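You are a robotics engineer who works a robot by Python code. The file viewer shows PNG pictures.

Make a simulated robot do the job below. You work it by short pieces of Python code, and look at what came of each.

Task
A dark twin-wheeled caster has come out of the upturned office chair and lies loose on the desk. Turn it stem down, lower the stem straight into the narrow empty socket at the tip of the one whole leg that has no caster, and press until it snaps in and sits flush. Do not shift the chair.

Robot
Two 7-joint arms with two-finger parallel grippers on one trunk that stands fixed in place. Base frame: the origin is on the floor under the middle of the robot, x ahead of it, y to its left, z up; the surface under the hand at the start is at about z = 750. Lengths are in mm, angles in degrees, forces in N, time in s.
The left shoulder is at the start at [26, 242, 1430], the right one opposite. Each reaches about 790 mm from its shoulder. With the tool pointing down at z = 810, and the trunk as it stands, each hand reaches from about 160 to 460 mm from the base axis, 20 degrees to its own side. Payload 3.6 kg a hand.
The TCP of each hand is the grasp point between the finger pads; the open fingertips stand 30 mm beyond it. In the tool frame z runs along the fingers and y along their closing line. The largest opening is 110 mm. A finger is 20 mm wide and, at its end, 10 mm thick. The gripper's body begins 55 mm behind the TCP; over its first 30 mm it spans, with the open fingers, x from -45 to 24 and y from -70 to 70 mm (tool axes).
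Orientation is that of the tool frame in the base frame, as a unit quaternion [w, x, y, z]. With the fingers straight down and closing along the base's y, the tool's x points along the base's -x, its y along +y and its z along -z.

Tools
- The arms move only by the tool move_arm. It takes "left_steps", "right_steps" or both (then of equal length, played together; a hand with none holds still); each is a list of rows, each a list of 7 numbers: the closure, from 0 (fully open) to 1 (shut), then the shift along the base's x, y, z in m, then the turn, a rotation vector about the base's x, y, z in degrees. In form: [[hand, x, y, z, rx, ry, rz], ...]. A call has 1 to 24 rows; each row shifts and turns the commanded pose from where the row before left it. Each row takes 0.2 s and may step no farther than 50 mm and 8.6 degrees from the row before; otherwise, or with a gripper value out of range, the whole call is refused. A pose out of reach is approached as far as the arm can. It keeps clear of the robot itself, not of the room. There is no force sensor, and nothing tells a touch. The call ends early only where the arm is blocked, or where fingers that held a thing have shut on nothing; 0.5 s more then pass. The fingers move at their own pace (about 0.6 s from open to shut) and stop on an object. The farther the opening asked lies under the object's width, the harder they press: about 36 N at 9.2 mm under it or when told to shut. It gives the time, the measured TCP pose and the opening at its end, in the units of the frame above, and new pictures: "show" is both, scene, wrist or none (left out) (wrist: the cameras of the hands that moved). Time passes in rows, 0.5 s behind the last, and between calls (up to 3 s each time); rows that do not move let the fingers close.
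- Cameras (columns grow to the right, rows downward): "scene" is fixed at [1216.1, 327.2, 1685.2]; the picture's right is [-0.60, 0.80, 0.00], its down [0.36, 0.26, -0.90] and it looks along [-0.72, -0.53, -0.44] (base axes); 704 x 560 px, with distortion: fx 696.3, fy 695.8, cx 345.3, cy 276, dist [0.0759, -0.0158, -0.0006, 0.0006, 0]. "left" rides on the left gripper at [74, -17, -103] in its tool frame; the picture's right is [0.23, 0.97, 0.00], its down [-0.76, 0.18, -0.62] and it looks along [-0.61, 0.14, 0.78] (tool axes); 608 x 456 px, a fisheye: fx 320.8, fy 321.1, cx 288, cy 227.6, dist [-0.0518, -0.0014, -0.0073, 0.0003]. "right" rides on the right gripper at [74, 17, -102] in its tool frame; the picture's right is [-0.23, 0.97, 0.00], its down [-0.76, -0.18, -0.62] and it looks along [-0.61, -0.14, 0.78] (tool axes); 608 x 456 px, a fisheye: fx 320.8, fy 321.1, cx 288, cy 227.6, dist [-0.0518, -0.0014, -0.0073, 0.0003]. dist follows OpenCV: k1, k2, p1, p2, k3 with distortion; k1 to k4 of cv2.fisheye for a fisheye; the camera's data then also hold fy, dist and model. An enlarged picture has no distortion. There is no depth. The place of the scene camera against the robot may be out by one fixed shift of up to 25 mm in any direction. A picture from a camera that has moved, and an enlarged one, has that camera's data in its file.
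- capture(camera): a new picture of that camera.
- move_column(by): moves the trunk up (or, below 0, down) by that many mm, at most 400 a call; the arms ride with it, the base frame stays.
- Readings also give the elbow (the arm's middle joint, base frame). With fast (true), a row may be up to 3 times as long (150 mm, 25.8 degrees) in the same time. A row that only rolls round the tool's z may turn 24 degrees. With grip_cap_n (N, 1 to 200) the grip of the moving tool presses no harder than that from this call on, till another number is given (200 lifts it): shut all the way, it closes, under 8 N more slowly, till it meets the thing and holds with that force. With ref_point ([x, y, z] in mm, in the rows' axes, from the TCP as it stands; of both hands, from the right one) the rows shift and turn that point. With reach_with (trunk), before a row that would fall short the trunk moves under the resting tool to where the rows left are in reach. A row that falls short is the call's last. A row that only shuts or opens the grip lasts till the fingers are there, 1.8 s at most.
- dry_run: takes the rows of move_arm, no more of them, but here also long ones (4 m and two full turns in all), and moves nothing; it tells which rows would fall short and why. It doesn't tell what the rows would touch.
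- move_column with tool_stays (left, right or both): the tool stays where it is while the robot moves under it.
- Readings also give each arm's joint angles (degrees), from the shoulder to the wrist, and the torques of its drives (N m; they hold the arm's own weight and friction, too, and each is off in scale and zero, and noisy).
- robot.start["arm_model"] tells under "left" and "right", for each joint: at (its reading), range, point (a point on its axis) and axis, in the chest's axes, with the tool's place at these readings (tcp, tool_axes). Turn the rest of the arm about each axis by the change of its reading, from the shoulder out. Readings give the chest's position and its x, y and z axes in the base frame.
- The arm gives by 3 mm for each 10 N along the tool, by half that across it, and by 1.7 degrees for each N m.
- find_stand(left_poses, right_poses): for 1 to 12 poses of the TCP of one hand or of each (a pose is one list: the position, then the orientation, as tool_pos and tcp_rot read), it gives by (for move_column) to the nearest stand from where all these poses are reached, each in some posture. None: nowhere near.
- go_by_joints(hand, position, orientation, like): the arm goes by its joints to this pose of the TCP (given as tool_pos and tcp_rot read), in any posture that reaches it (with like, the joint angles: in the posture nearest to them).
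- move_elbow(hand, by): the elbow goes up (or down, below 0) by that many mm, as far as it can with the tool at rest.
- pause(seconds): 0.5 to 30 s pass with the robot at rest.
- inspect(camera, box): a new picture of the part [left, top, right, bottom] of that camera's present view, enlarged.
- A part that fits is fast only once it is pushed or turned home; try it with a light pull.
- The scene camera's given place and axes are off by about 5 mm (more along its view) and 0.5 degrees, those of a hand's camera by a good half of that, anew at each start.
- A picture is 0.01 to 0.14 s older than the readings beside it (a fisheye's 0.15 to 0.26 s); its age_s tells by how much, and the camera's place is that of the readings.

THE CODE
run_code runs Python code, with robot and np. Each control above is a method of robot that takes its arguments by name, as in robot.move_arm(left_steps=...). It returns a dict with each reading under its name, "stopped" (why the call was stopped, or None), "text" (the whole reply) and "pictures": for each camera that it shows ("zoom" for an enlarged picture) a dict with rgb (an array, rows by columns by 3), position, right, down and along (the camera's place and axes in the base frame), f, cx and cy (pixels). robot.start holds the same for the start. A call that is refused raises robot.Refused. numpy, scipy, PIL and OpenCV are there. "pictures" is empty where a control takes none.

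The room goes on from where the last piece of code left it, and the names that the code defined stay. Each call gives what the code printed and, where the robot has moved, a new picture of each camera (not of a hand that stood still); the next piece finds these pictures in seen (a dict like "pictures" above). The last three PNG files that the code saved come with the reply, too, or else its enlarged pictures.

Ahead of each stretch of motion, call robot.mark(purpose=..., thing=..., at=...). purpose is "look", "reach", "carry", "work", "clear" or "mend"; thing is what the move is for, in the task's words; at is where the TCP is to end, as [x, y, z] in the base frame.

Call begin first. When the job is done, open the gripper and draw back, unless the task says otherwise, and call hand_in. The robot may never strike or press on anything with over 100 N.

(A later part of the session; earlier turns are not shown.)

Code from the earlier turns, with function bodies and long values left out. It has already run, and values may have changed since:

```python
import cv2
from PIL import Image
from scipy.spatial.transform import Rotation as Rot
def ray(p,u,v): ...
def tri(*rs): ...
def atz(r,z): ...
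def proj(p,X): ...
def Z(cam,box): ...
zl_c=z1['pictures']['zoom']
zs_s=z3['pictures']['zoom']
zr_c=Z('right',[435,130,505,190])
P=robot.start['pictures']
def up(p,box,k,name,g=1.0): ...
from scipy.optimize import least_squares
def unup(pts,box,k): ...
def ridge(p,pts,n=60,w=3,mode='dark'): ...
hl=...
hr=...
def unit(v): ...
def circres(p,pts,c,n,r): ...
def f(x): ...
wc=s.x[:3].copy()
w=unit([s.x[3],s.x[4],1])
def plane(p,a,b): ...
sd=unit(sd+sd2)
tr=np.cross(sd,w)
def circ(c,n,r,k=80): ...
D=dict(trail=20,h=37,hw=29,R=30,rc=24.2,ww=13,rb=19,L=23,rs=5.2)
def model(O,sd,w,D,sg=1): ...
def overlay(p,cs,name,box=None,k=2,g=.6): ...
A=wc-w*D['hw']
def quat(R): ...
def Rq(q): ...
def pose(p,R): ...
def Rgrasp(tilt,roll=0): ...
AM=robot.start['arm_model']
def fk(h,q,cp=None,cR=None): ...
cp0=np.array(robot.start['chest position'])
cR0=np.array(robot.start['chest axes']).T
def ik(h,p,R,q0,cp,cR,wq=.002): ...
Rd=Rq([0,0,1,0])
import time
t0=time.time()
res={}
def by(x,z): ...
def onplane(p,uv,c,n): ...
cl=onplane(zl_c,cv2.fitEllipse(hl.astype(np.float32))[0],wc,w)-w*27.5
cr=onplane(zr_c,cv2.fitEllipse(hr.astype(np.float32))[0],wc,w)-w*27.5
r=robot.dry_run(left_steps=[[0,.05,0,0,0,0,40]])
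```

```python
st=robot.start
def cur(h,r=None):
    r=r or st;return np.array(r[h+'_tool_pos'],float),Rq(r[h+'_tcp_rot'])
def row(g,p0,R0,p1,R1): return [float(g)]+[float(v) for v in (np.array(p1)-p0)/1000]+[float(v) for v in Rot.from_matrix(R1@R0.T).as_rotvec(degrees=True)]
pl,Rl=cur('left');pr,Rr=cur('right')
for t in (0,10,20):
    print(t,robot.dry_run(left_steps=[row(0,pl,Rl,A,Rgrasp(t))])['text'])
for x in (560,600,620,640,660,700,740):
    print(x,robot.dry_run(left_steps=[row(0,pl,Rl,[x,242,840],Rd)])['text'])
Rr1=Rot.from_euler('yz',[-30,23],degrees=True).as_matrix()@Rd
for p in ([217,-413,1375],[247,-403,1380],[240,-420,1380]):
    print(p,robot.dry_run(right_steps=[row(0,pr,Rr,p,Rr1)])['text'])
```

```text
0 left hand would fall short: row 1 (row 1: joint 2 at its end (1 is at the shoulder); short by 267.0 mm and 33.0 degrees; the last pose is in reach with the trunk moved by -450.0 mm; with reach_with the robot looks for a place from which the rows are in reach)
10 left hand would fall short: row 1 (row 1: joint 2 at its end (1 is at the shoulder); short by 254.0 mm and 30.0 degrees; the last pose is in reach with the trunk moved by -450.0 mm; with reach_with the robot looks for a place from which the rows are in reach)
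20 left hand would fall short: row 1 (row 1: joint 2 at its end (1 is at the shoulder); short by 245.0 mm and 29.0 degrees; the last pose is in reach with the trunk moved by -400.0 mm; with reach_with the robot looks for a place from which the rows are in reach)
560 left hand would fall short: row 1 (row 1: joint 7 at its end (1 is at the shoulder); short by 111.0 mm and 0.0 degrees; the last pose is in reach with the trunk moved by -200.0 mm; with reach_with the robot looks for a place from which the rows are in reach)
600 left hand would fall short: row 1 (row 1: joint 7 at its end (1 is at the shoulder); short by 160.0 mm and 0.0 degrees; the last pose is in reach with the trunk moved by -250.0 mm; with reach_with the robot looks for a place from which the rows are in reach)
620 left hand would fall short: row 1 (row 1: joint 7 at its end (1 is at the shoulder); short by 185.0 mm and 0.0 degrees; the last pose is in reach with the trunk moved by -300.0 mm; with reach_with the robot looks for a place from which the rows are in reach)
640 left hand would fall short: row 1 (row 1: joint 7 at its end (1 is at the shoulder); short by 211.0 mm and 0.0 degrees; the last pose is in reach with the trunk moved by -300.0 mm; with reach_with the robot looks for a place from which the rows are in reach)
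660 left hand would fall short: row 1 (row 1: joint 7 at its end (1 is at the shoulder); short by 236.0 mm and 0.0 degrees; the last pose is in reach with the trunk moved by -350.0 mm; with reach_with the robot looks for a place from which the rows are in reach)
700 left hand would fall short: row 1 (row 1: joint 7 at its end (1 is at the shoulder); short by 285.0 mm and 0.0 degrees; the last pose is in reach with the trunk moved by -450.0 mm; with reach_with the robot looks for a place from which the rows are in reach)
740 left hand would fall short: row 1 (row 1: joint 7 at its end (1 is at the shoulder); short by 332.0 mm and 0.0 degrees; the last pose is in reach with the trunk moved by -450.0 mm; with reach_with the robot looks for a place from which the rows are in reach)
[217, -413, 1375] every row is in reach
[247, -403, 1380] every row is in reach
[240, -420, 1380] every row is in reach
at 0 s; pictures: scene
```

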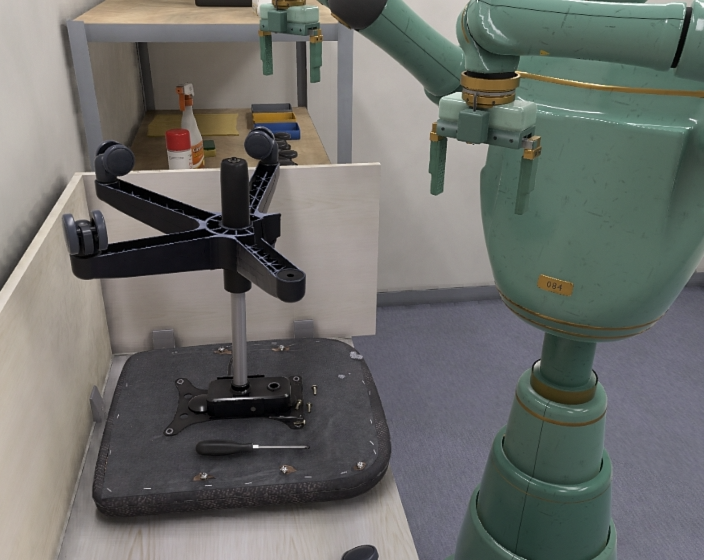

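```python
ref_scene=dict(full=P['scene'],sock=zs_s)
robot.mark(purpose='reach',thing='loose caster',at=[410,-33,1190])
st=robot.move_column(by=-220,tool_stays='right');print(st['text'])
```

```text
clock: 3.4
left_tool_pos: [409.2, -32.5, 1213.3]
left_tcp_rot: [0.0, -0.001, 1.0, -0.001]
left_opening: 109.9
left_joint angles: [123.2, 6.3, -91.5, 86.7, -100.7, 113.7, -136.5]
left_joint torques: [14.17, 0.82, 4.91, -2.44, -0.12, -0.52, 0.28]
left_elbow: [336.2, 247.5, 1373.3]
right_tool_pos: [138.1, -579.6, 1466.8]
right_tcp_rot: [0.0, 0.0, 1.0, -0.001]
right_opening: 110.3
right_joint angles: [163.0, 11.4, 69.3, 60.5, -35.8, 152.8, 15.9]
right_joint torques: [3.51, -5.98, -2.11, -4.56, 0.01, -0.14, 0.06]
right_elbow: [163.7, -328.9, 1512.8]
right hand out of reach, approached as far as the arm can: row 1
trunk travel left (down, up): [-346.0, 417.0]
chest position: [40.0, 0.8, 1235.5]
chest axes: [[0.9942, 0.0, -0.1078], [0.0, 1.0, 0.0002], [0.1078, -0.0002, 0.9942]]
at 3 s; pictures: scene, left
```

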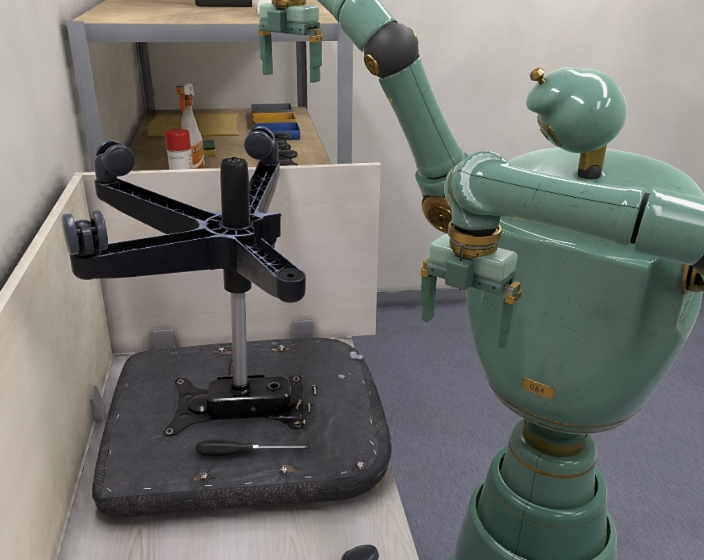

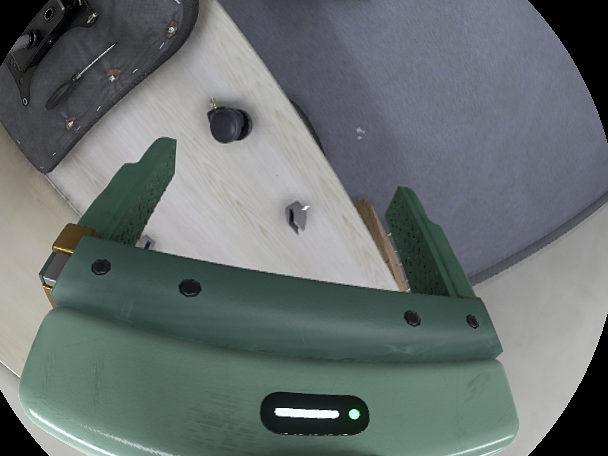

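```python
zl_c2=Z('left',[195,88,265,158])
S0=np.array([520,-287,1225.]);HUB=np.array([377,-545,1205.])
def seg(a,b,n=15): return np.linspace(a,b,n)
chair=np.vstack([seg(HUB-[0,0,30],S0-[0,0,22]),seg(HUB-[0,0,30],[125,-700,1203]),seg([125,-700,1203],[130,-697,1280]),seg(HUB-[0,0,30],[315,-485,1180]),seg([372,-555,830],[375,-545,1300])])
panel=np.array([[-70+.68*a,-528-.73*a,z] for a in np.arange(0,700,30) for z in np.arange(755,1210,30)])
def clear(pts):
    arm=np.vstack([seg(pts[i],pts[i+1],8) for i in range(1,7)])
    return np.linalg.norm(arm[:,None]-chair[None],axis=2).min()-28,np.linalg.norm(arm[:,None]-panel[None],axis=2).min()
def chest(b):
    a=np.interp(-b,[0,100,197,300,400,450],[.95,2,6.2,10.5,16,21]);return np.array([370*np.sin(np.radians(a)),0,1432+b]),Rot.from_euler('y',a,degrees=True).as_matrix()
def interp(p0,R0,p1,R1,n):
    rv=Rot.from_matrix(R1@R0.T).as_rotvec()
    return [(p0+(np.array(p1)-p0)*t,Rot.from_rotvec(rv*t).as_matrix()@R0) for t in np.arange(1,n+1)/n]
pr,Rr=cur('right');pl,Rl=cur('left')
for wr,pit,yaw in [((110,-400,1720),30,23),((150,-450,1700),50,23),((150,-480,1700),60,23),((180,-500,1690),50,25),((200,-480,1720),45,25),((120,-500,1660),70,23)]:
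    R1=Rot.from_euler('yz',[-pit,yaw],degrees=True).as_matrix()@Rd;p1=np.array(wr)+190*R1[:,2]
    q=np.array(st['right_joint angles'])
    for p,R in interp(pr,Rr,p1,R1,8): q,e=ik('right',p,R,q,*chest(-197),wq=.05)
    print(wr,pit,'tcp',p1,q.round(),round(e,1),fk('right',q,*chest(-197))[0][3],robot.dry_run(right_steps=[row(0,pr,Rr,p1,R1)])['text'])
    for b in (-240,-280,-320,-360,-400,-440): q,e=ik('right',p1+[0,0,b+197],R1,q,*chest(b),wq=.05)
    pts=fk('right',q,*chest(b))[0];print('    ',q.round(),round(e,1),pts[3],pts[-1],clear(pts))
```

```text
(110, -400, 1720) 30 tcp [ 197.448 -362.881 1555.455] [169. -22.  79.  88. -25. 163.   7.] 72.7 [ 142.6   -151.019 1521.49 ] right hand would fall short: row 1 (row 1: joint 1, 6 at its end (1 is at the shoulder); short by 169.0 mm and 27.0 degrees; another posture of the arm reaches the last pose; with reach_with the robot looks for a place from which the rows are in reach)
     [169. -22.  51. 103. -36. 163. -24.] 139.6 [ 282.541 -145.53  1250.366] [ 227.237 -383.081 1211.124] (np.float64(110.05291363040197), np.float64(308.7121089625589))
(150, -450, 1700) 50 tcp [ 283.978 -393.13  1577.87 ] [169. -14.  84.  79.   2. 163.  26.] 34.6 [ 147.958 -193.276 1529.92 ] right hand would fall short: row 1 (row 1: joint 1, 6 at its end (1 is at the shoulder); short by 206.0 mm and 43.0 degrees; another posture of the arm reaches the last pose; with reach_with the robot looks for a place from which the rows are in reach)
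     [169. -22.  62. 100.   2. 163.   9.] 141.1 [ 287.264 -148.474 1248.916] [ 359.24  -395.327 1264.078] (np.float64(89.1241768145673), np.float64(348.1100155435487))
(150, -480, 1700) 60 tcp [ 301.464 -415.707 1605.   ] [169.  -8.  83.  71.  15. 163.  32.] 25.2 [ 148.45  -228.244 1533.364] right hand would fall short: row 1 (row 1: joint 1, 6 at its end (1 is at the shoulder); short by 225.0 mm and 53.0 degrees; another posture of the arm reaches the last pose; with reach_with the robot looks for a place from which the rows are in reach)
     [169. -17.  63.  94.  20. 163.  21.] 142.6 [ 290.963 -174.187 1254.647] [ 391.8   -410.803 1311.606] (np.float64(107.06063491514615), np.float64(346.31957497099734))
(180, -500, 1690) 50 tcp [ 311.912 -438.489 1567.87 ] [169.  -4.  88.  68.   2. 163.  26.] 17.0 [ 150.923 -248.204 1532.831] right hand would fall short: row 1 (row 1: joint 1, 6 at its end (1 is at the shoulder); short by 193.0 mm and 44.0 degrees; another posture of the arm reaches the last pose; with reach_with the robot looks for a place from which the rows are in reach)
     [169. -14.  66.  93.   6. 163.   7.] 126.3 [ 294.255 -194.051 1257.059] [ 379.623 -438.299 1261.225] (np.float64(63.48446274723635), np.float64(329.9960381898383))
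(200, -480, 1720) 45 tcp [ 321.763 -423.221 1585.65 ] [169.  -4.  91.  61.   0. 163.  32.] 23.3 [ 152.216 -248.276 1532.431] right hand would fall short: row 1 (row 1: joint 1, 6 at its end (1 is at the shoulder); short by 213.0 mm and 40.0 degrees; another posture of the arm reaches the last pose; with reach_with the robot looks for a place from which the rows are in reach)
     [169. -15.  67.  88.   4. 163.  10.] 128.8 [ 293.578 -184.954 1255.688] [ 386.806 -425.011 1273.192] (np.float64(72.83558096711883), np.float64(358.3935995241078))
(120, -500, 1660) 70 tcp [ 284.348 -430.238 1595.016] [169.  -8.  81.  81.  21. 163.  27.] 27.4 [ 147.239 -226.048 1533.617] right hand would fall short: row 1 (row 1: joint 1, 6 at its end (1 is at the shoulder); short by 207.0 mm and 62.0 degrees; another posture of the arm reaches the last pose; with reach_with the robot looks for a place from which the rows are in reach)
     [169. -16.  62.  99.  28. 163.  23.] 147.5 [ 291.244 -179.797 1255.835] [ 384.63  -421.05  1317.853] (np.float64(97.56031121130351), np.float64(314.4075510482639))
at 5 s; pictures: scene, 228_zoom.png
```

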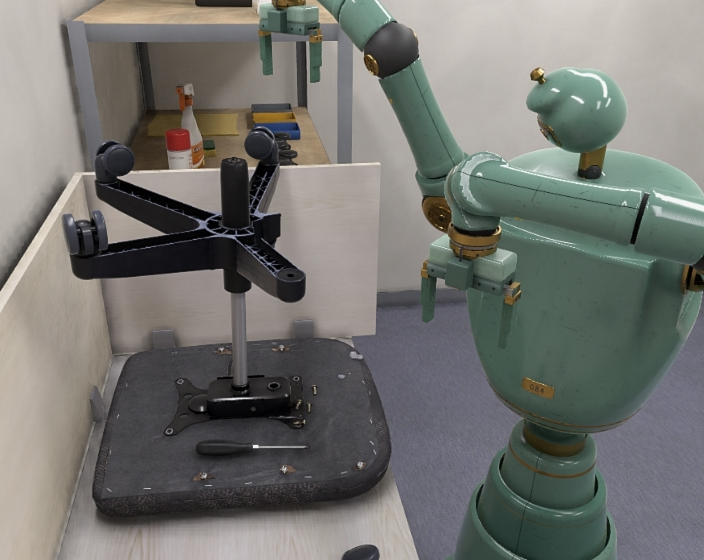

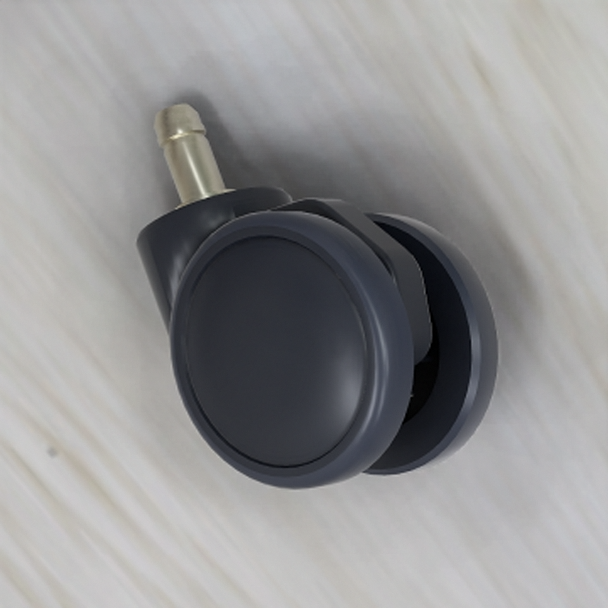

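```python
def handpts(p,R):
    L=np.array([[0,60,30],[0,-60,30],[0,60,-20],[0,-60,-20],[0,70,-70],[0,-70,-70],[-45,0,-70],[95,0,-103]]);return p+L@R.T
def hclear(p,R):
    H=handpts(p,R);return np.linalg.norm(H[:,None]-chair[None],axis=2).min()-35,np.linalg.norm(H[:,None]-panel[None],axis=2).min()
cands=[]
for p1,eul in [((330,-620,1680),(-60,-20,0)),((250,-650,1700),(-70,0,0)),((220,-640,1680),(-60,-15,0)),((300,-560,1660),(-45,-20,0)),((200,-700,1660),(-60,0,0)),((150,-520,1540),(-20,0,0)),((170,-530,1580),(-30,0,0)),((180,-560,1620),(-45,0,0))]:
    p1=np.array(p1,float);R1=Rot.from_rotvec(eul,degrees=True).as_matrix()@Rd
    q=np.array(st['right_joint angles'])
    for p,R in interp(pr,Rr,p1,R1,8): q,e=ik('right',p,R,q,*chest(-197),wq=.05)
    q1=q.copy()
    print(p1,eul,q.round(),round(e,1),robot.dry_run(right_steps=[row(0,pr,Rr,p1,R1)])['text'][:80])
    for b in (-240,-280,-320,-360,-400,-440): q,e=ik('right',p1+[0,0,b+197],R1,q,*chest(b),wq=.05)
    pts,Rt=fk('right',q,*chest(b));print('    ride',q.round(),round(e,1),pts[3],pts[-1],np.round(clear(pts)),np.round(hclear(pts[-1],Rt)))
    pts,Rt=fk('right',q1,*chest(b));print('    rigid',pts[3],pts[-1],np.round(clear(pts)),np.round(hclear(pts[-1],Rt)))
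```

```text
[ 330. -620. 1680.] (-60, -20, 0) [160.  17.  52.  11.  33. 104.  84.] 10.0 right hand would fall short: row 1 (row 1: the arm is stretched; short by 62.0 m
    ride [169.  21.   6.  33.  69. 121.  56.] 2.2 [ 269.886 -354.052 1250.029] [ 329.965 -619.363 1435.228] [127. 326.] [ 68. 298.]
    rigid [ 317.103 -352.453 1222.78 ] [ 509.723 -617.006 1348.586] [100. 358.] [ 62. 376.]
[ 250. -650. 1700.] (-70, 0, 0) [163.  18.  52.  11.  16.  99.  74.] 6.0 right hand would fall short: row 1 (row 1: the arm is stretched; short by 51.0 m
    ride [169.  24.   2.  38.  65. 109.  46.] 5.6 [ 267.    -366.893 1245.555] [ 250.275 -648.371 1452.603] [115. 291.] [130. 233.]
    rigid [ 305.126 -359.789 1227.574] [ 438.837 -648.073 1389.546] [106. 344.] [ 38. 299.]
[ 220. -640. 1680.] (-60, -15, 0) [165.  14.  49.  25.  29. 104.  65.] 0.0 every row is in reach
    ride [169.  26.   0.  50.  65. 129.  32.] 20.9 [ 264.322 -378.071 1241.124] [ 224.821 -634.467 1420.858] [105. 259.] [112. 216.]
    rigid [ 299.833 -339.515 1239.782] [ 407.53 -639.99 1381.2 ] [ 94. 325.] [ 25. 296.]
[ 300. -560. 1660.] (-45, -20, 0) [164.  14.  50.  11.  23. 131.  69.] 5.7 right hand would fall short: row 1 (row 1: the arm is stretched; short by 29.0 m
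    ride [169.  18.   4.  41.  36. 163.  21.] 10.5 [ 272.487 -339.475 1254.557] [ 301.049 -557.709 1408.328] [104. 323.] [ 39. 308.]
    rigid [ 303.543 -337.205 1238.372] [ 477.97  -558.49  1338.745] [ 83. 358.] [ 71. 376.]
[ 200. -700. 1660.] (-60, 0, 0) [168.  24.  58.  11.   9. 103.  67.] 10.5 right hand would fall short: row 1 (row 1: joint 1 at its end (1 is at the shoul
    ride [169.  31.   0.  44.  66. 116.  36.] 23.5 [ 256.936 -404.255 1228.824] [ 203.574 -691.82  1399.262] [ 83. 214.] [ 55. 155.]
    rigid [ 277.839 -391.286 1226.633] [ 379.588 -695.764 1359.752] [ 73. 265.] [ 30. 224.]
[ 150. -520. 1540.] (-20, 0, 0) [158.  -2.  57.  65. -20. 143.  21.] 0.0 every row is in reach
    ride [169.  10.  29.  67. -26. 163. -20.] 0.9 [ 279.89  -310.023 1260.018] [ 150.217 -519.876 1296.317] [146. 190.] [ 78. 148.]
    rigid [ 343.859 -253.602 1227.492] [ 306.165 -520.    1261.951] [ 43. 287.] [  7. 239.]
[ 170. -530. 1580.] (-30, 0, 0) [157.  -1.  52.  56. -11. 140.  26.] 0.0 every row is in reach
    ride [169.  12.  22.  59. -14. 163. -15.] 1.3 [ 278.024 -314.476 1259.779] [ 170.33  -529.807 1335.969] [153. 219.] [ 89. 187.]
    rigid [ 345.177 -261.628 1225.861] [ 335.129 -529.999 1296.026] [ 15. 309.] [ 23. 268.]
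[ 180. -560. 1620.] (-45, 0, 0) [155.   2.  45.  52.   9. 123.  38.] 0.0 every row is in reach
    ride [169.  13.  17.  56.  17. 141.   9.] 0.4 [ 276.363 -320.969 1258.771] [ 180.112 -559.929 1376.709] [147. 236.] [113. 206.]
    rigid [ 350.618 -272.351 1220.053] [ 354.382 -559.998 1332.487] [ 13. 316.] [  2. 290.]
at 5 s; pictures: scene
```

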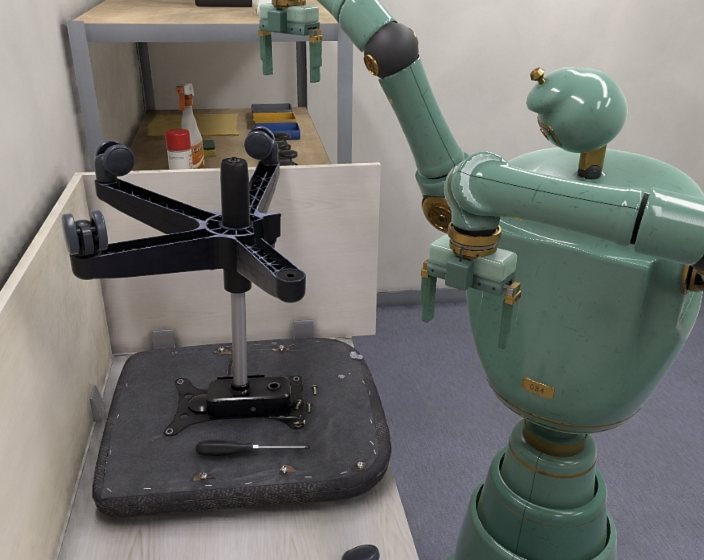

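```python
def ease(n,k=3):
    v=np.minimum(np.minimum(np.arange(1,n+1),np.arange(n,0,-1))/k,1.);return np.cumsum(v)/v.sum()
def bez(ps,t):
    ps=[np.array(p,float) for p in ps]
    while len(ps)>1: ps=[a+(b-a)*t for a,b in zip(ps,ps[1:])]
    return ps[0]
def path(ps,R0,R1,n,k=3,rspan=(0,1)):
    ts=np.linspace(0,1,200);C=np.array([bez(ps,t) for t in ts]);L=np.r_[0,np.cumsum(np.linalg.norm(np.diff(C,axis=0),axis=1))]
    rv=Rot.from_matrix(R1@R0.T).as_rotvec();o=[(np.array(ps[0],float),R0)]
    for s in ease(n,k):
        u=np.clip((s-rspan[0])/(rspan[1]-rspan[0]),0,1)
        o.append((bez(ps,np.interp(s*L[-1],L,ts)),Rot.from_rotvec(rv*u).as_matrix()@R0))
    return o
def rows(g,o):
    r=[row(g,*a,*b) for a,b in zip(o,o[1:])];a=np.array(r)
    print('rows',len(r),'max mm',np.linalg.norm(a[:,1:4],axis=1).max()*1000,'max deg',np.linalg.norm(a[:,4:],axis=1).max());return r
hl2=ridge(zl_c2,[(255,237),(215,255),(190,305),(190,365),(215,430),(270,466),(320,452),(358,405),(367,350),(348,290),(305,248)])
def f(x):
    n=unit([x[3],x[4],1]);return circres(zl_c2,hl2,x[:3],n,24.17)
s=least_squares(f,[*wc,-.13,-.48]);print(s.x,unit([s.x[3],s.x[4],1]),np.std(s.fun))
Rg=Rgrasp(10)
pr1=np.array([170,-595,1765.]);Rr1=Rot.from_rotvec([-88,0,0],degrees=True).as_matrix()@Rd
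oR=path([pr,(150,-535,1640),pr1],Rr,Rr1,14);oL=path([pl,(498,-72,1170)],Rl,Rg,14)
rR=rows(0,oR);rL=rows(0,oL)
print(robot.dry_run(left_steps=rL,right_steps=rR)['text'])
for h,o in (('right',oR),('left',oL)):
    q=np.array(st[h+'_joint angles'])
    for p,R in o:
        q,e=ik(h,p,R,q,*chest(-197),wq=.05);print(h,q.round(),round(e,1))
    q1=q.copy()
    for b in (-240,-280,-320,-360,-400,-440): q,e=ik(h,p+[0,0,b+197],R,q,*chest(b),wq=.05)
    pts,Rt=fk(h,q,*chest(b));print('    ride',q.round(),round(e,1),pts[3],pts[-1],np.round(clear(pts)),np.round(hclear(pts[-1],Rt)))
    pts,Rt=fk(h,q1,*chest(b));print('    rigid',pts[3],pts[-1],np.round(clear(pts)),np.round(hclear(pts[-1],Rt)))
print(ik('left',A,Rg,q,*chest(-440),wq=.05))
```

```text
[ 535.86  -113.289  817.161   -0.214   -0.52 ] [-0.187 -0.453  0.872] 0.3072102071601656
rows 14 max mm 25.55470743482681 max deg 7.323784039930929
rows 14 max mm 8.866517855894141 max deg 6.332905159438489
every row is in reach
right [163.  11.  69.  61. -35. 153.  16.] 0.0
right [162.  10.  67.  61. -33. 151.  17.] 0.0
right [161.   9.  64.  60. -28. 148.  18.] 0.0
right [160.   6.  59.  59. -21. 143.  21.] 0.0
right [159.   5.  55.  58. -14. 139.  24.] 0.0
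right [158.   3.  52.  57.  -7. 134.  27.] 0.0
right [158.   2.  48.  55.   0. 128.  31.] 0.0
right [157.   1.  45.  54.   7. 122.  35.] 0.0
right [157.   1.  43.  53.  14. 115.  39.] 0.0
right [157.   1.  41.  51.  20. 108.  43.] 0.0
right [157.   1.  40.  50.  26. 100.  47.] 0.0
right [156.   1.  39.  49.  32.  92.  51.] 0.0
right [156.   2.  38.  48.  38.  83.  55.] 0.0
right [156.   3.  38.  47.  42.  77.  57.] 0.0
right [156.   3.  38.  47.  44.  74.  58.] 0.0
    ride [169.  19.   1.  56.  75.  96.  35.] 8.8 [ 272.08  -341.411 1254.036] [ 172.553 -593.426 1515.148] [139. 337.] [160. 274.]
    rigid [ 343.627 -276.772 1225.395] [ 379.257 -594.999 1475.683] [128. 358.] [ 78. 330.]
left [ 123.    6.  -91.   87. -101.  114. -136.] 0.0
left [ 123.    6.  -92.   86. -101.  114. -134.] 0.0
left [ 123.    5.  -92.   85. -102.  114. -131.] 0.0
left [ 123.    4.  -93.   83. -103.  114. -126.] 0.0
left [ 123.    2.  -94.   81. -104.  115. -121.] 0.0
left [ 123.    0.  -95.   79. -106.  115. -116.] 0.0
left [ 123.   -1.  -96.   77. -107.  116. -112.] 0.0
left [ 123.   -3.  -97.   74. -108.  117. -107.] 0.0
left [ 123.   -5.  -99.   71. -109.  118. -103.] 0.0
left [ 122.   -7. -100.   67. -110.  119.  -99.] 0.0
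left [ 122.  -10. -101.   63. -110.  120.  -96.] 0.0
left [ 122.  -12. -103.   59. -111.  122.  -93.] 0.0
left [ 121.  -15. -105.   53. -112.  123.  -91.] 0.0
left [ 120.  -17. -106.   50. -112.  125.  -89.] 0.0
left [ 120.  -18. -107.   47. -113.  125.  -89.] 0.0
    ride [ 135.  -10.  -96.   74. -115.  128.  -69.] 0.0 [ 419.1    157.996 1111.851] [498.007 -72.005 927.001] [163. 680.] [198. 624.]
    rigid [ 429.557  118.143 1028.359] [555.858 -71.997 819.618] [240. 755.] [287. 680.]
(array([ 118.076,  -19.118, -104.35 ,   57.825, -121.132,  115.564,  -68.895]), np.float64(0.030208197547027485))
at 5 s; pictures: scene
```

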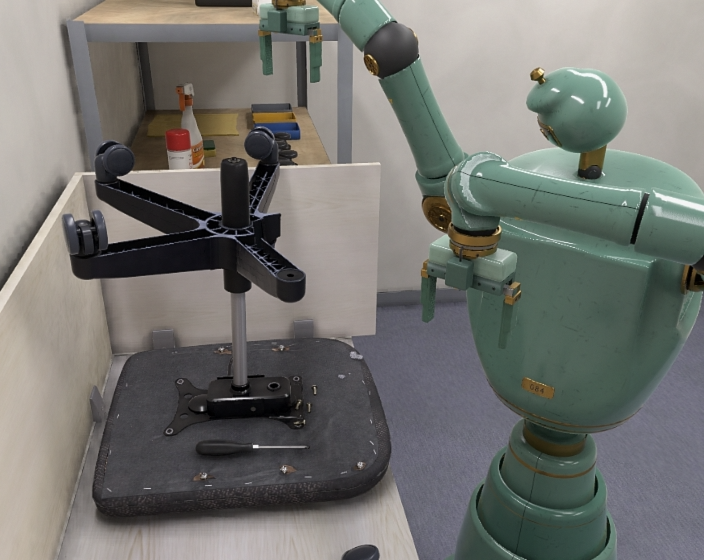

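```python
robot.mark(purpose='reach',thing='loose caster',at=[498,-72,935])
st=robot.move_arm(left_steps=rL,right_steps=rR);print(st['text'])
assert st['stopped'] is None and st['right_tool_pos'][2]>1740 and st['right_elbow'][2]>1440
st=robot.move_column(by=-235);print(st['text'])
```

```text
clock: 7.9
left_tool_pos: [499.4, -71.8, 1168.9]
left_tcp_rot: [0.116, -0.599, 0.787, 0.089]
left_opening: 109.9
left_joint angles: [121.1, -18.6, -108.4, 46.8, -110.5, 124.9, -89.2]
left_joint torques: [15.82, 3.9, 2.86, -2.93, -0.31, -0.55, 0.28]
left_elbow: [321.7, 116.5, 1340.8]
right_tool_pos: [171.1, -594.3, 1762.7]
right_tcp_rot: [0.001, 0.0, 0.722, -0.692]
right_opening: 110.3
right_joint angles: [156.1, 4.5, 34.6, 45.6, 45.5, 76.7, 57.5]
right_joint torques: [4.81, -3.64, -1.49, -1.69, 0.2, -0.94, -0.07]
right_elbow: [196.8, -280.5, 1509.0]
left joints allow a turn about the tool's z of: [80.0, -280.0]
right joints allow a turn about the tool's z of: [120.0, -250.0]
trunk travel left (down, up): [-346.0, 417.0]
chest position: [40.1, -0.2, 1233.7]
chest axes: [[0.994, 0.0, -0.1096], [0.0, 1.0, 0.0002], [0.1096, -0.0002, 0.994]]
clock: 11.2
left_tool_pos: [498.3, -70.6, 934.3]
left_tcp_rot: [0.112, -0.598, 0.789, 0.088]
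left_opening: 109.9
left_joint angles: [144.9, -11.4, -105.7, 74.9, -97.4, 115.8, -65.8]
left_joint torques: [13.15, 3.76, 3.31, -3.76, -0.21, -0.44, 0.27]
left_elbow: [403.2, 150.2, 1150.7]
right_tool_pos: [227.3, -594.7, 1523.0]
right_tcp_rot: [-0.022, -0.023, 0.721, -0.692]
right_opening: 110.3
right_joint angles: [169.7, 10.7, 17.4, 48.9, 61.2, 85.7, 43.2]
right_joint torques: [4.34, -3.98, -1.54, -1.87, 0.18, -0.62, -0.01]
right_elbow: [283.5, -305.8, 1266.5]
trunk travel left (down, up): [-111.0, 652.0]
chest position: [130.3, 0.8, 997.6]
chest axes: [[0.9318, 0.0, -0.3629], [0.0001, 1.0, 0.0002], [0.3629, -0.0002, 0.9318]]
the right hand was carried 56.0 mm aside
at 11 s; pictures: scene, right, left
```

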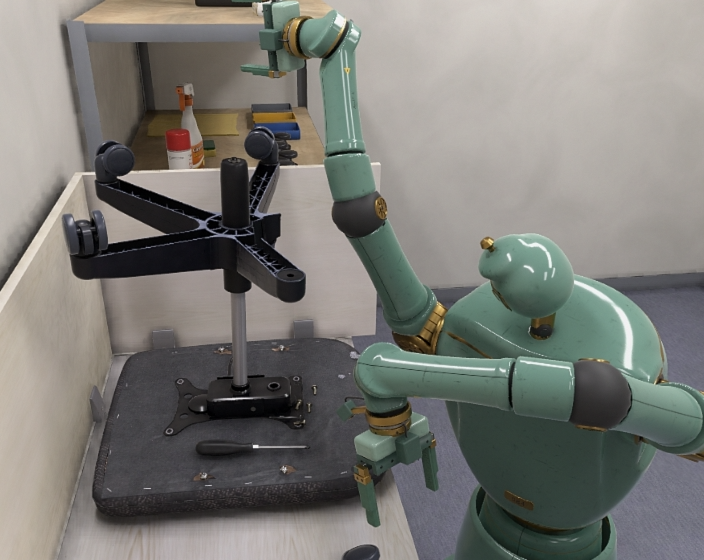

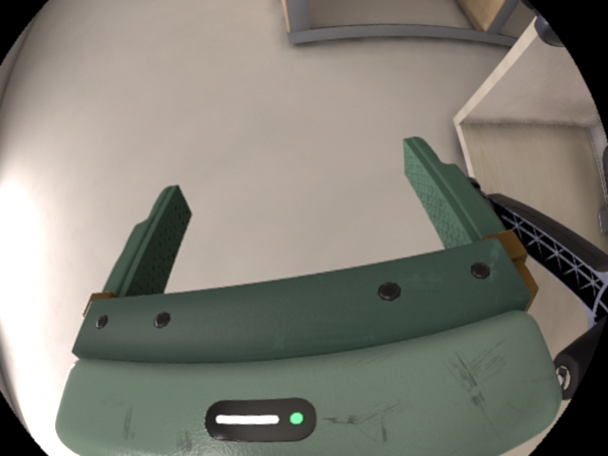

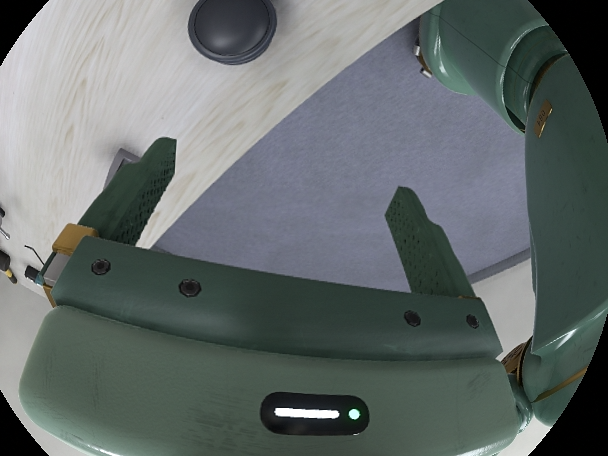

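```python
zl_c3=Z('left',[175,0,290,80]);print({a:b for a,b in zl_c3.items() if a!='rgb'})
O=wc-w*D['hw']+sd*D['h']-tr*D['trail']
overlay(zl_c3,model(O,sd,w,D),'c1.png',k=1.5)
up(zl_c3,(0,0,608,608),1,'c2.png',.6)
im=up(zl_c2,(0,0,608,608),1.5,'c3.png',.6).copy()
for q in hl2: cv2.circle(im,tuple(np.round((q+.5)*1.5-.5).astype(int)),1,(255,0,0),-1)
Image.fromarray(im).save('c3.png')
```

```text
{'position': array([ 487.9, -172.9, 1011. ]), 'right': array([-0.997,  0.052, -0.058]), 'down': array([-0.017,  0.581,  0.814]), 'along': array([ 0.076,  0.812, -0.578]), 'f': 1247.3, 'cx': 597.8, 'cy': 1218.6, 'age_s': 0.168}
at 12 s; pictures: c1.png, c2.png, c3.png
```

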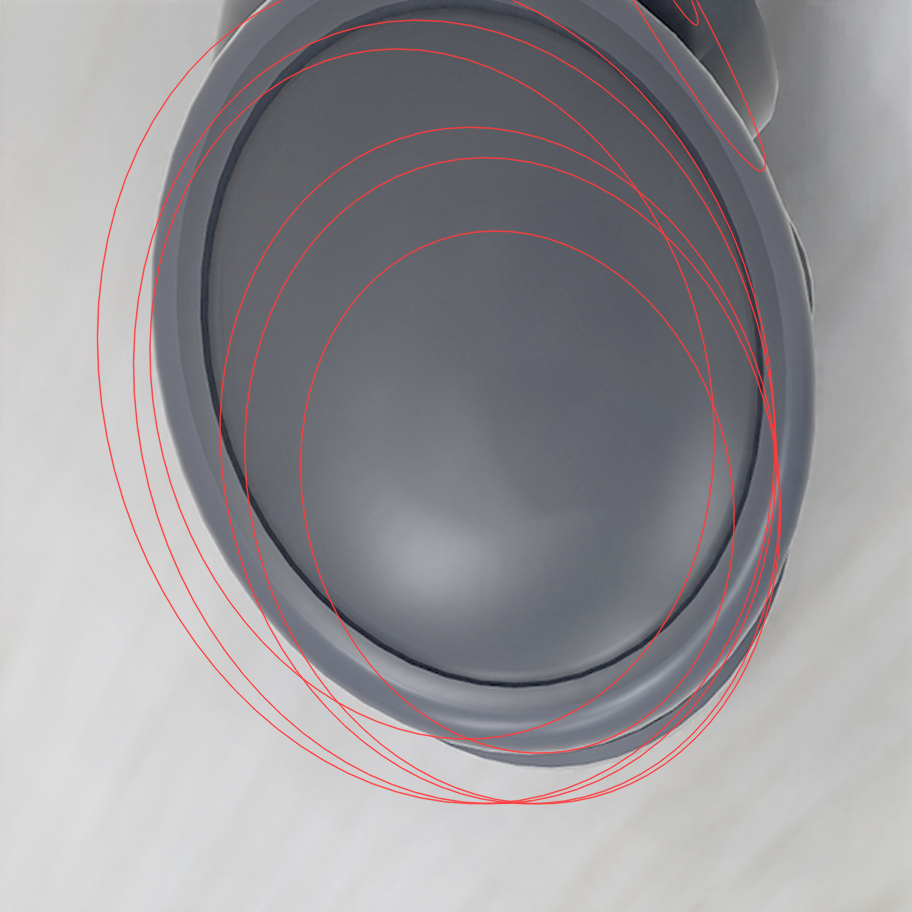

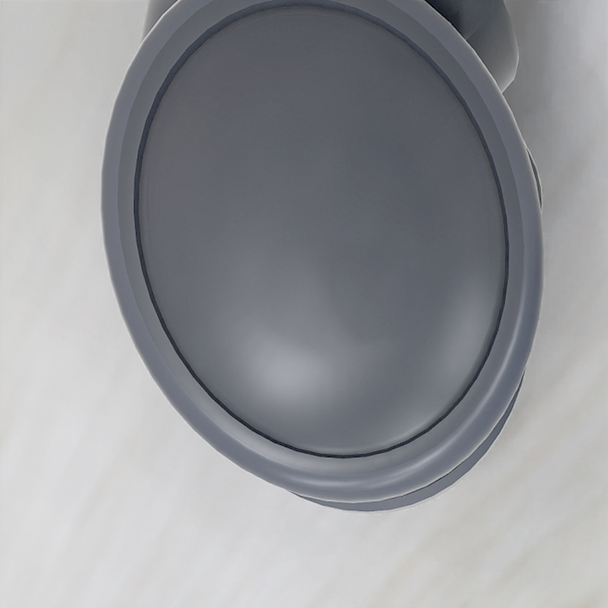

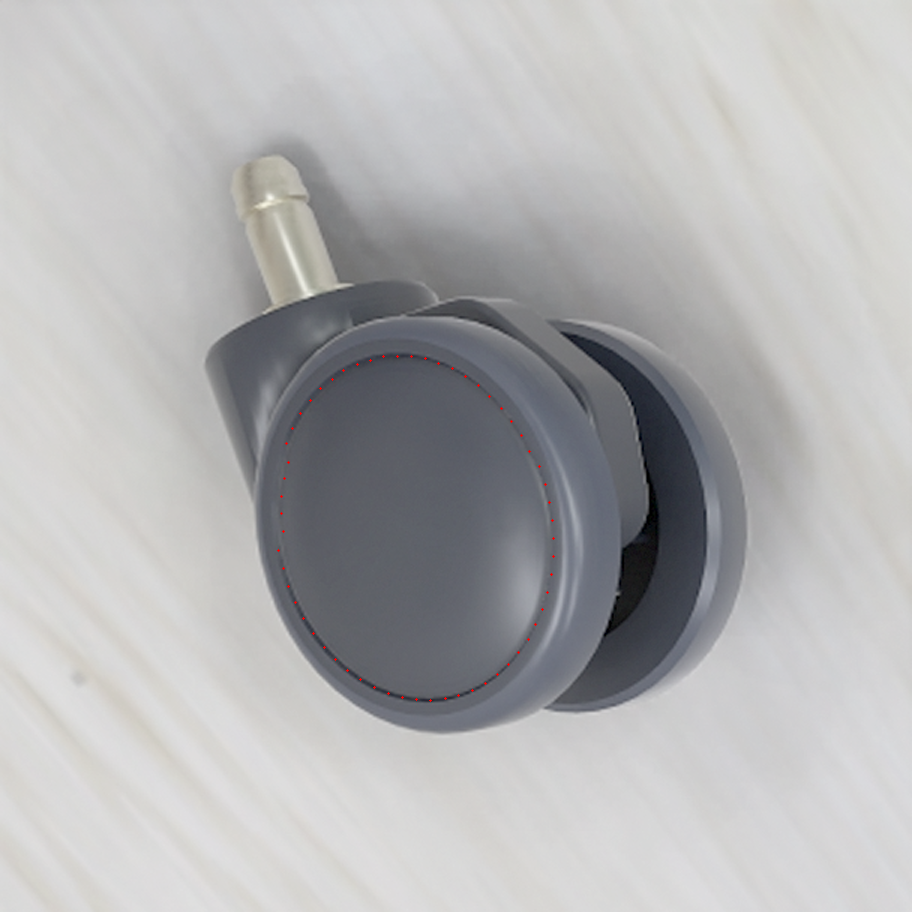

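```python
hl3=ridge(zl_c3,unup([(440,6),(330,35),(245,125),(204,290),(225,440),(290,565),(400,660),(510,685),(620,660),(710,580),(761,420),(740,260),(670,115),(570,35)],(0,0),1.5))
def pert(p,e):
    B=np.stack([p['right'],p['down'],p['along']],1);B2=B@Rot.from_rotvec(e[:3],degrees=True).as_matrix()
    q=dict(p);q['right'],q['down'],q['along']=B2.T;q['position']=p['position']+B@e[3:6];return q
# lower wheel silhouettes
low3=unup([(460,748),(510,762),(560,767),(620,756),(680,726),(730,680),(765,625)],(0,0),1.5)
top3=unup([(153,300),(175,440),(230,565),(300,655),(400,725)],(0,0),1.5)
def f(x):
    n=unit([x[3],x[4],1]);eL=x[6:12];eR=x[12:18];ns=x[18:].reshape(3,6);o=[]
    for p,h,k,sg in((zl_c,hl,0,1.5),(zl_c2,hl2,1,1.2),(zl_c3,hl3,2,.6)): o+=list(np.array(circres(pert(p,eL+ns[k]),h,x[:3],n,x[5]))/sg)
    o+=list(np.array(circres(pert(zr_c,eR),hr,x[:3],n,x[5]))/1.5)
    sg=np.array([.25]*3+[2]*3)
    return np.r_[o,eL/sg,eR/sg,(ns/np.array([.12]*3+[.7]*3)).ravel()]
s=least_squares(f,np.r_[wc,-.15,-.5,24.2,np.zeros(30)]);x=s.x
print(x[:6],unit([x[3],x[4],1]),x[6:12],x[12:18],x[18:].reshape(3,6),s.cost)
wc=x[:3].copy();w=unit([x[3],x[4],1]);eL=x[6:12].copy()
c1=pert(zl_c,eL+x[18:24]);c2=pert(zl_c2,eL+x[24:30]);c3=pert(zl_c3,eL+x[30:36]);c4=pert(zr_c,x[12:18])
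n2=plane(c2,*unup([(276,215),(304,296)],(0,0),1.5));sd=unit(np.cross(n2,w));sd*=np.sign(-sd[0]);tr=np.cross(sd,w);print(sd,tr)
ring=tri(ray(c2,*unup([(273,208)],(0,0),1.5)[0]),ray(c4,*unup([(143,208)],(130,230),4)[0]));print(ring,[(ring[0]-wc)@a for a in (sd,tr,w)])
O=wc-w*D['hw']+sd*D['h']-tr*D['trail']
overlay(c3,model(O,sd,w,D),'c1.png',k=1.5);overlay(c2,model(O,sd,w,D),'c2.png',k=1.5);overlay(c4,model(O,sd,w,D),'c3.png',(130,230,370,430),4)
print([c[:,2].min().round(1) for c in model(O,sd,w,D)])
```

```text
[ 540.071 -114.285  810.888   -0.178   -0.484   24.243] [-0.158 -0.43   0.889] [ 0.178  0.065 -0.003 -0.789  1.115  0.552] [ 0.234 -0.144 -0.192 -0.839 -1.141 -0.312] [[ 0.177  0.036  0.048  0.126 -0.473 -0.148]
 [-0.13  -0.011 -0.039 -0.119  0.464  0.251]
 [-0.006 -0.01  -0.009 -0.104  0.145 -0.036]] 11.04451049083109
[-0.788 -0.487 -0.376] [-0.594  0.76   0.262]
(array([ 512.609, -146.092,  761.778]), [1.3925774753093851, 1.3925774753094113]) [np.float64(55.598067114948456), np.float64(-20.727861267534855), np.float64(-25.63029666138785)]
[np.float64(799.8), np.float64(794.7), np.float64(785.8), np.float64(750.9), np.float64(751.2), np.float64(760.0), np.float64(749.5), np.float64(759.6), np.float64(755.1), np.float64(754.3), np.float64(757.7)]
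at 12 s; pictures: c1.png, c2.png, c3.png
```

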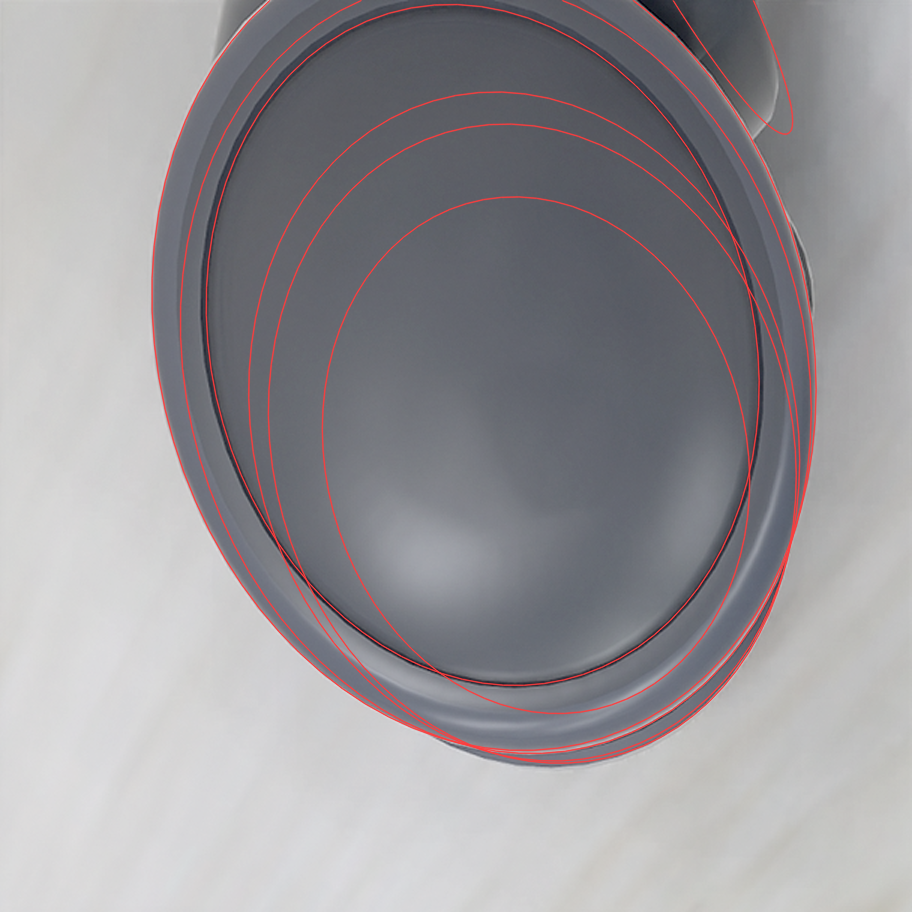

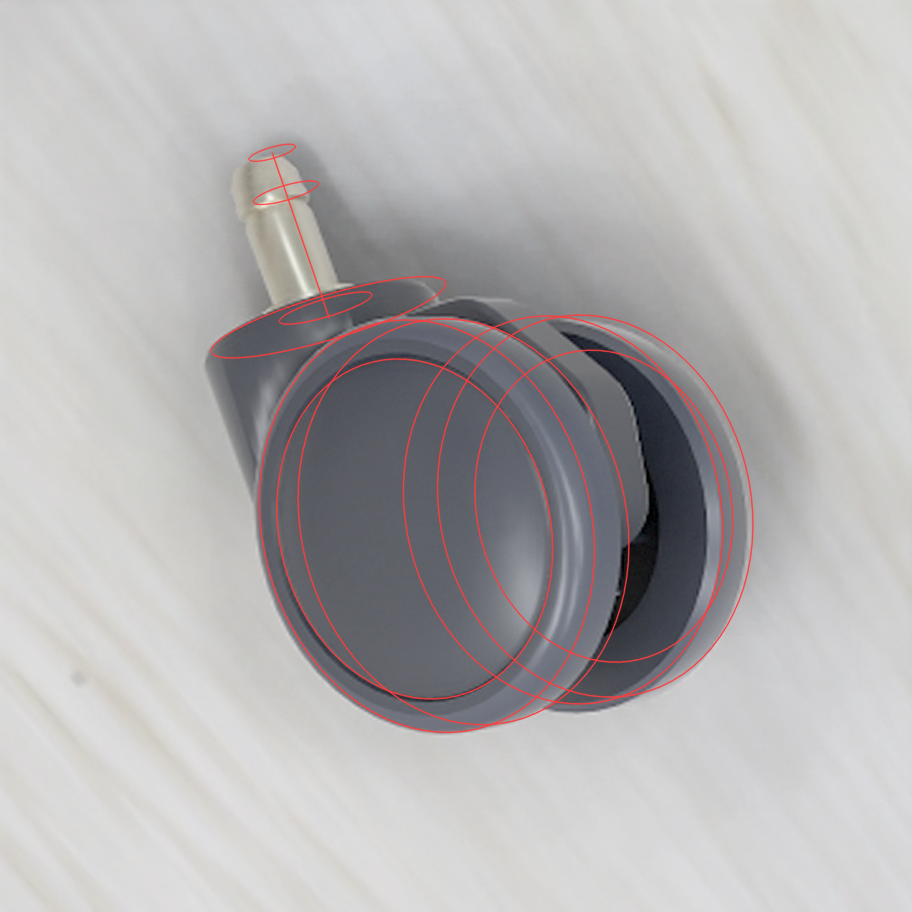

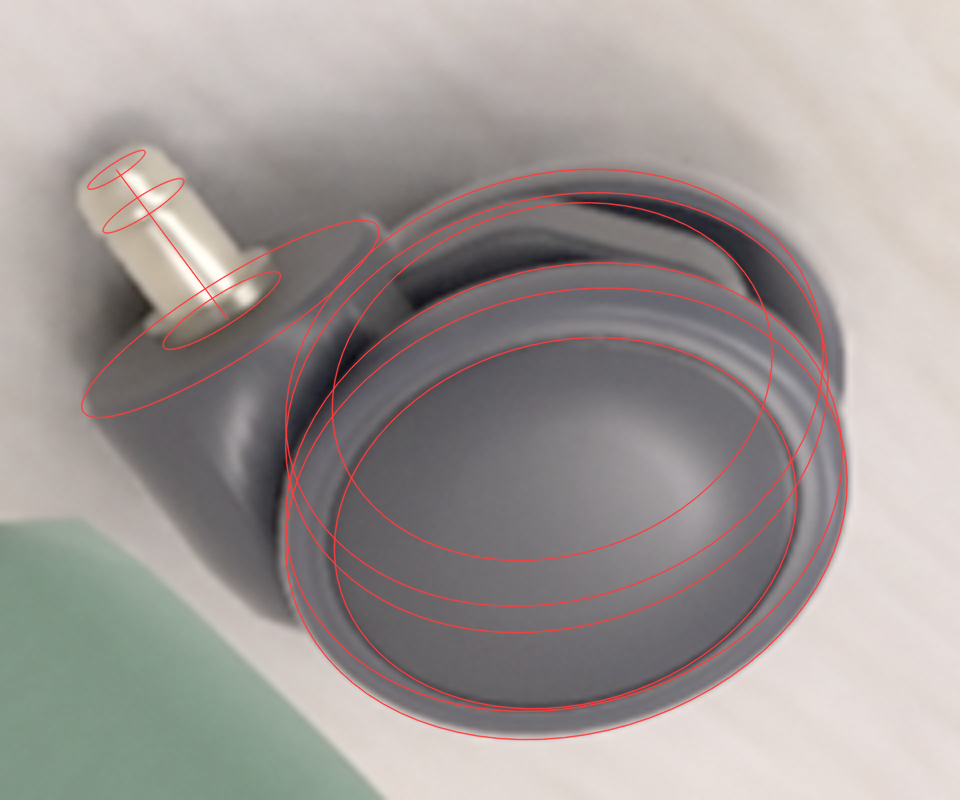

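```python
D.update(hw=27,L=24,rb=18.5)
A=wc-w*D['hw'];yh=unit(np.cross(w,[0,0,1]));Rg=Rgrasp(10,-7)
print(np.degrees(np.arccos(Rg[:,1]@tr)),Rg)
G=A-3*Rg[:,2]-1*Rg[:,0];print(G,[(G+Rg@[a,b,30])[2] for a in(10,-10) for b in (65,-65)])
pl,Rl=cur('left')
oL=path([pl,G-120*Rg[:,2],G-80*Rg[:,2],G],Rl,Rg,10,rspan=(0,.6));rL=rows(0,oL)
print([ (Rg.T@(A-p)).round() for p,R in oL])
d=robot.dry_run(left_steps=rL)['text'];print(d)
if 'every row' in d:
    robot.mark(purpose='reach',thing='loose caster',at=G.tolist())
    st=robot.move_arm(left_steps=rL);print(st['text'])
```

```text
41.86845297427664 [[-0.215 -0.969  0.123]
 [-0.931  0.241  0.272]
 [-0.293 -0.056 -0.954]]
[ 544.193 -102.562  790.045] [np.float64(754.8511789985128), np.float64(762.1098059217838), np.float64(760.7208820630246), np.float64(767.9795089862957)]
rows 10 max mm 21.966923784910247 max deg 0.8186016099561356
[array([ 63., -44., 138.]), array([ 57., -40., 136.]), array([ 46., -32., 132.]), array([ 30., -20., 123.]), array([ 16., -11., 109.]), array([ 7., -4., 90.]), array([ 3., -2., 69.]), array([ 2., -0., 47.]), array([ 1., -0., 25.]), array([ 1., -0., 10.]), array([ 1., -0.,  3.])]
every row is in reach
clock: 15.1
left_tool_pos: [543.5, -104.7, 789.3]
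left_tcp_rot: [0.136, -0.613, 0.775, 0.071]
left_opening: 109.9
left_joint angles: [126.5, -21.3, -115.6, 61.8, -104.2, 102.3, -57.8]
left_joint torques: [15.28, 1.96, 3.73, -2.59, -0.24, -0.35, 0.26]
left_elbow: [420.4, 103.5, 1053.0]
right_tool_pos: [229.8, -595.3, 1523.8]
right_tcp_rot: [-0.023, -0.024, 0.721, -0.692]
right_opening: 110.3
right_joint angles: [169.6, 10.7, 17.3, 48.9, 61.1, 85.8, 43.3]
right_joint torques: [4.68, -3.56, -1.58, -1.44, 0.23, -0.75, -0.01]
right_elbow: [287.4, -307.8, 1266.3]
left joints allow a turn about the tool's z of: [110.0, -250.0]
trunk travel left (down, up): [-111.0, 652.0]
chest position: [130.8, 0.8, 997.4]
chest axes: [[0.9316, 0.0001, -0.3634], [0.0, 1.0, 0.0002], [0.3634, -0.0002, 0.9316]]
at 15 s; pictures: scene, left
```

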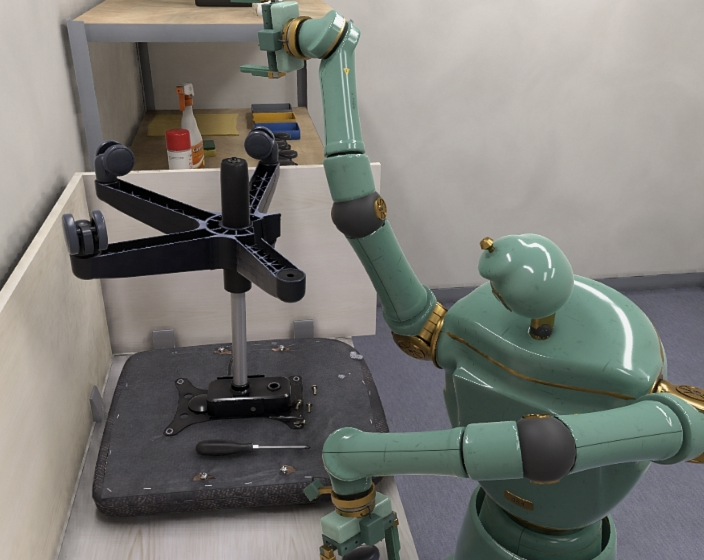

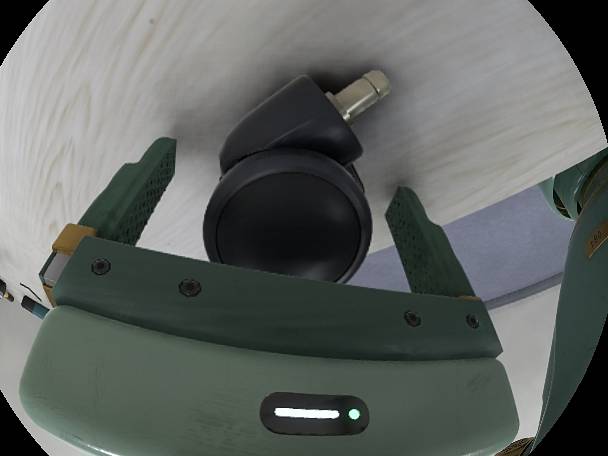

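```python
zg=Z('left',[180,55,410,290])
O=wc-w*D['hw']+sd*D['h']-tr*D['trail']
pl,Rl=cur('left')
def pads(p,R,op): return [p+np.array([[10,s*op/2,-40],[10,s*op/2,30],[-10,s*op/2,30],[-10,s*op/2,-40]])@R.T for s in(1,-1)]
overlay(pert(zg,eL),model(O,sd,w,D),'c1.png',k=1.5);up(zg,(0,0,608,608),1.5,'c2.png',.55)
overlay(seen['left'],pads(pl,Rl,110),'c3.png',(50,50,550,350),k=2)
```

```text
at 15 s; pictures: c1.png, c2.png, c3.png
```

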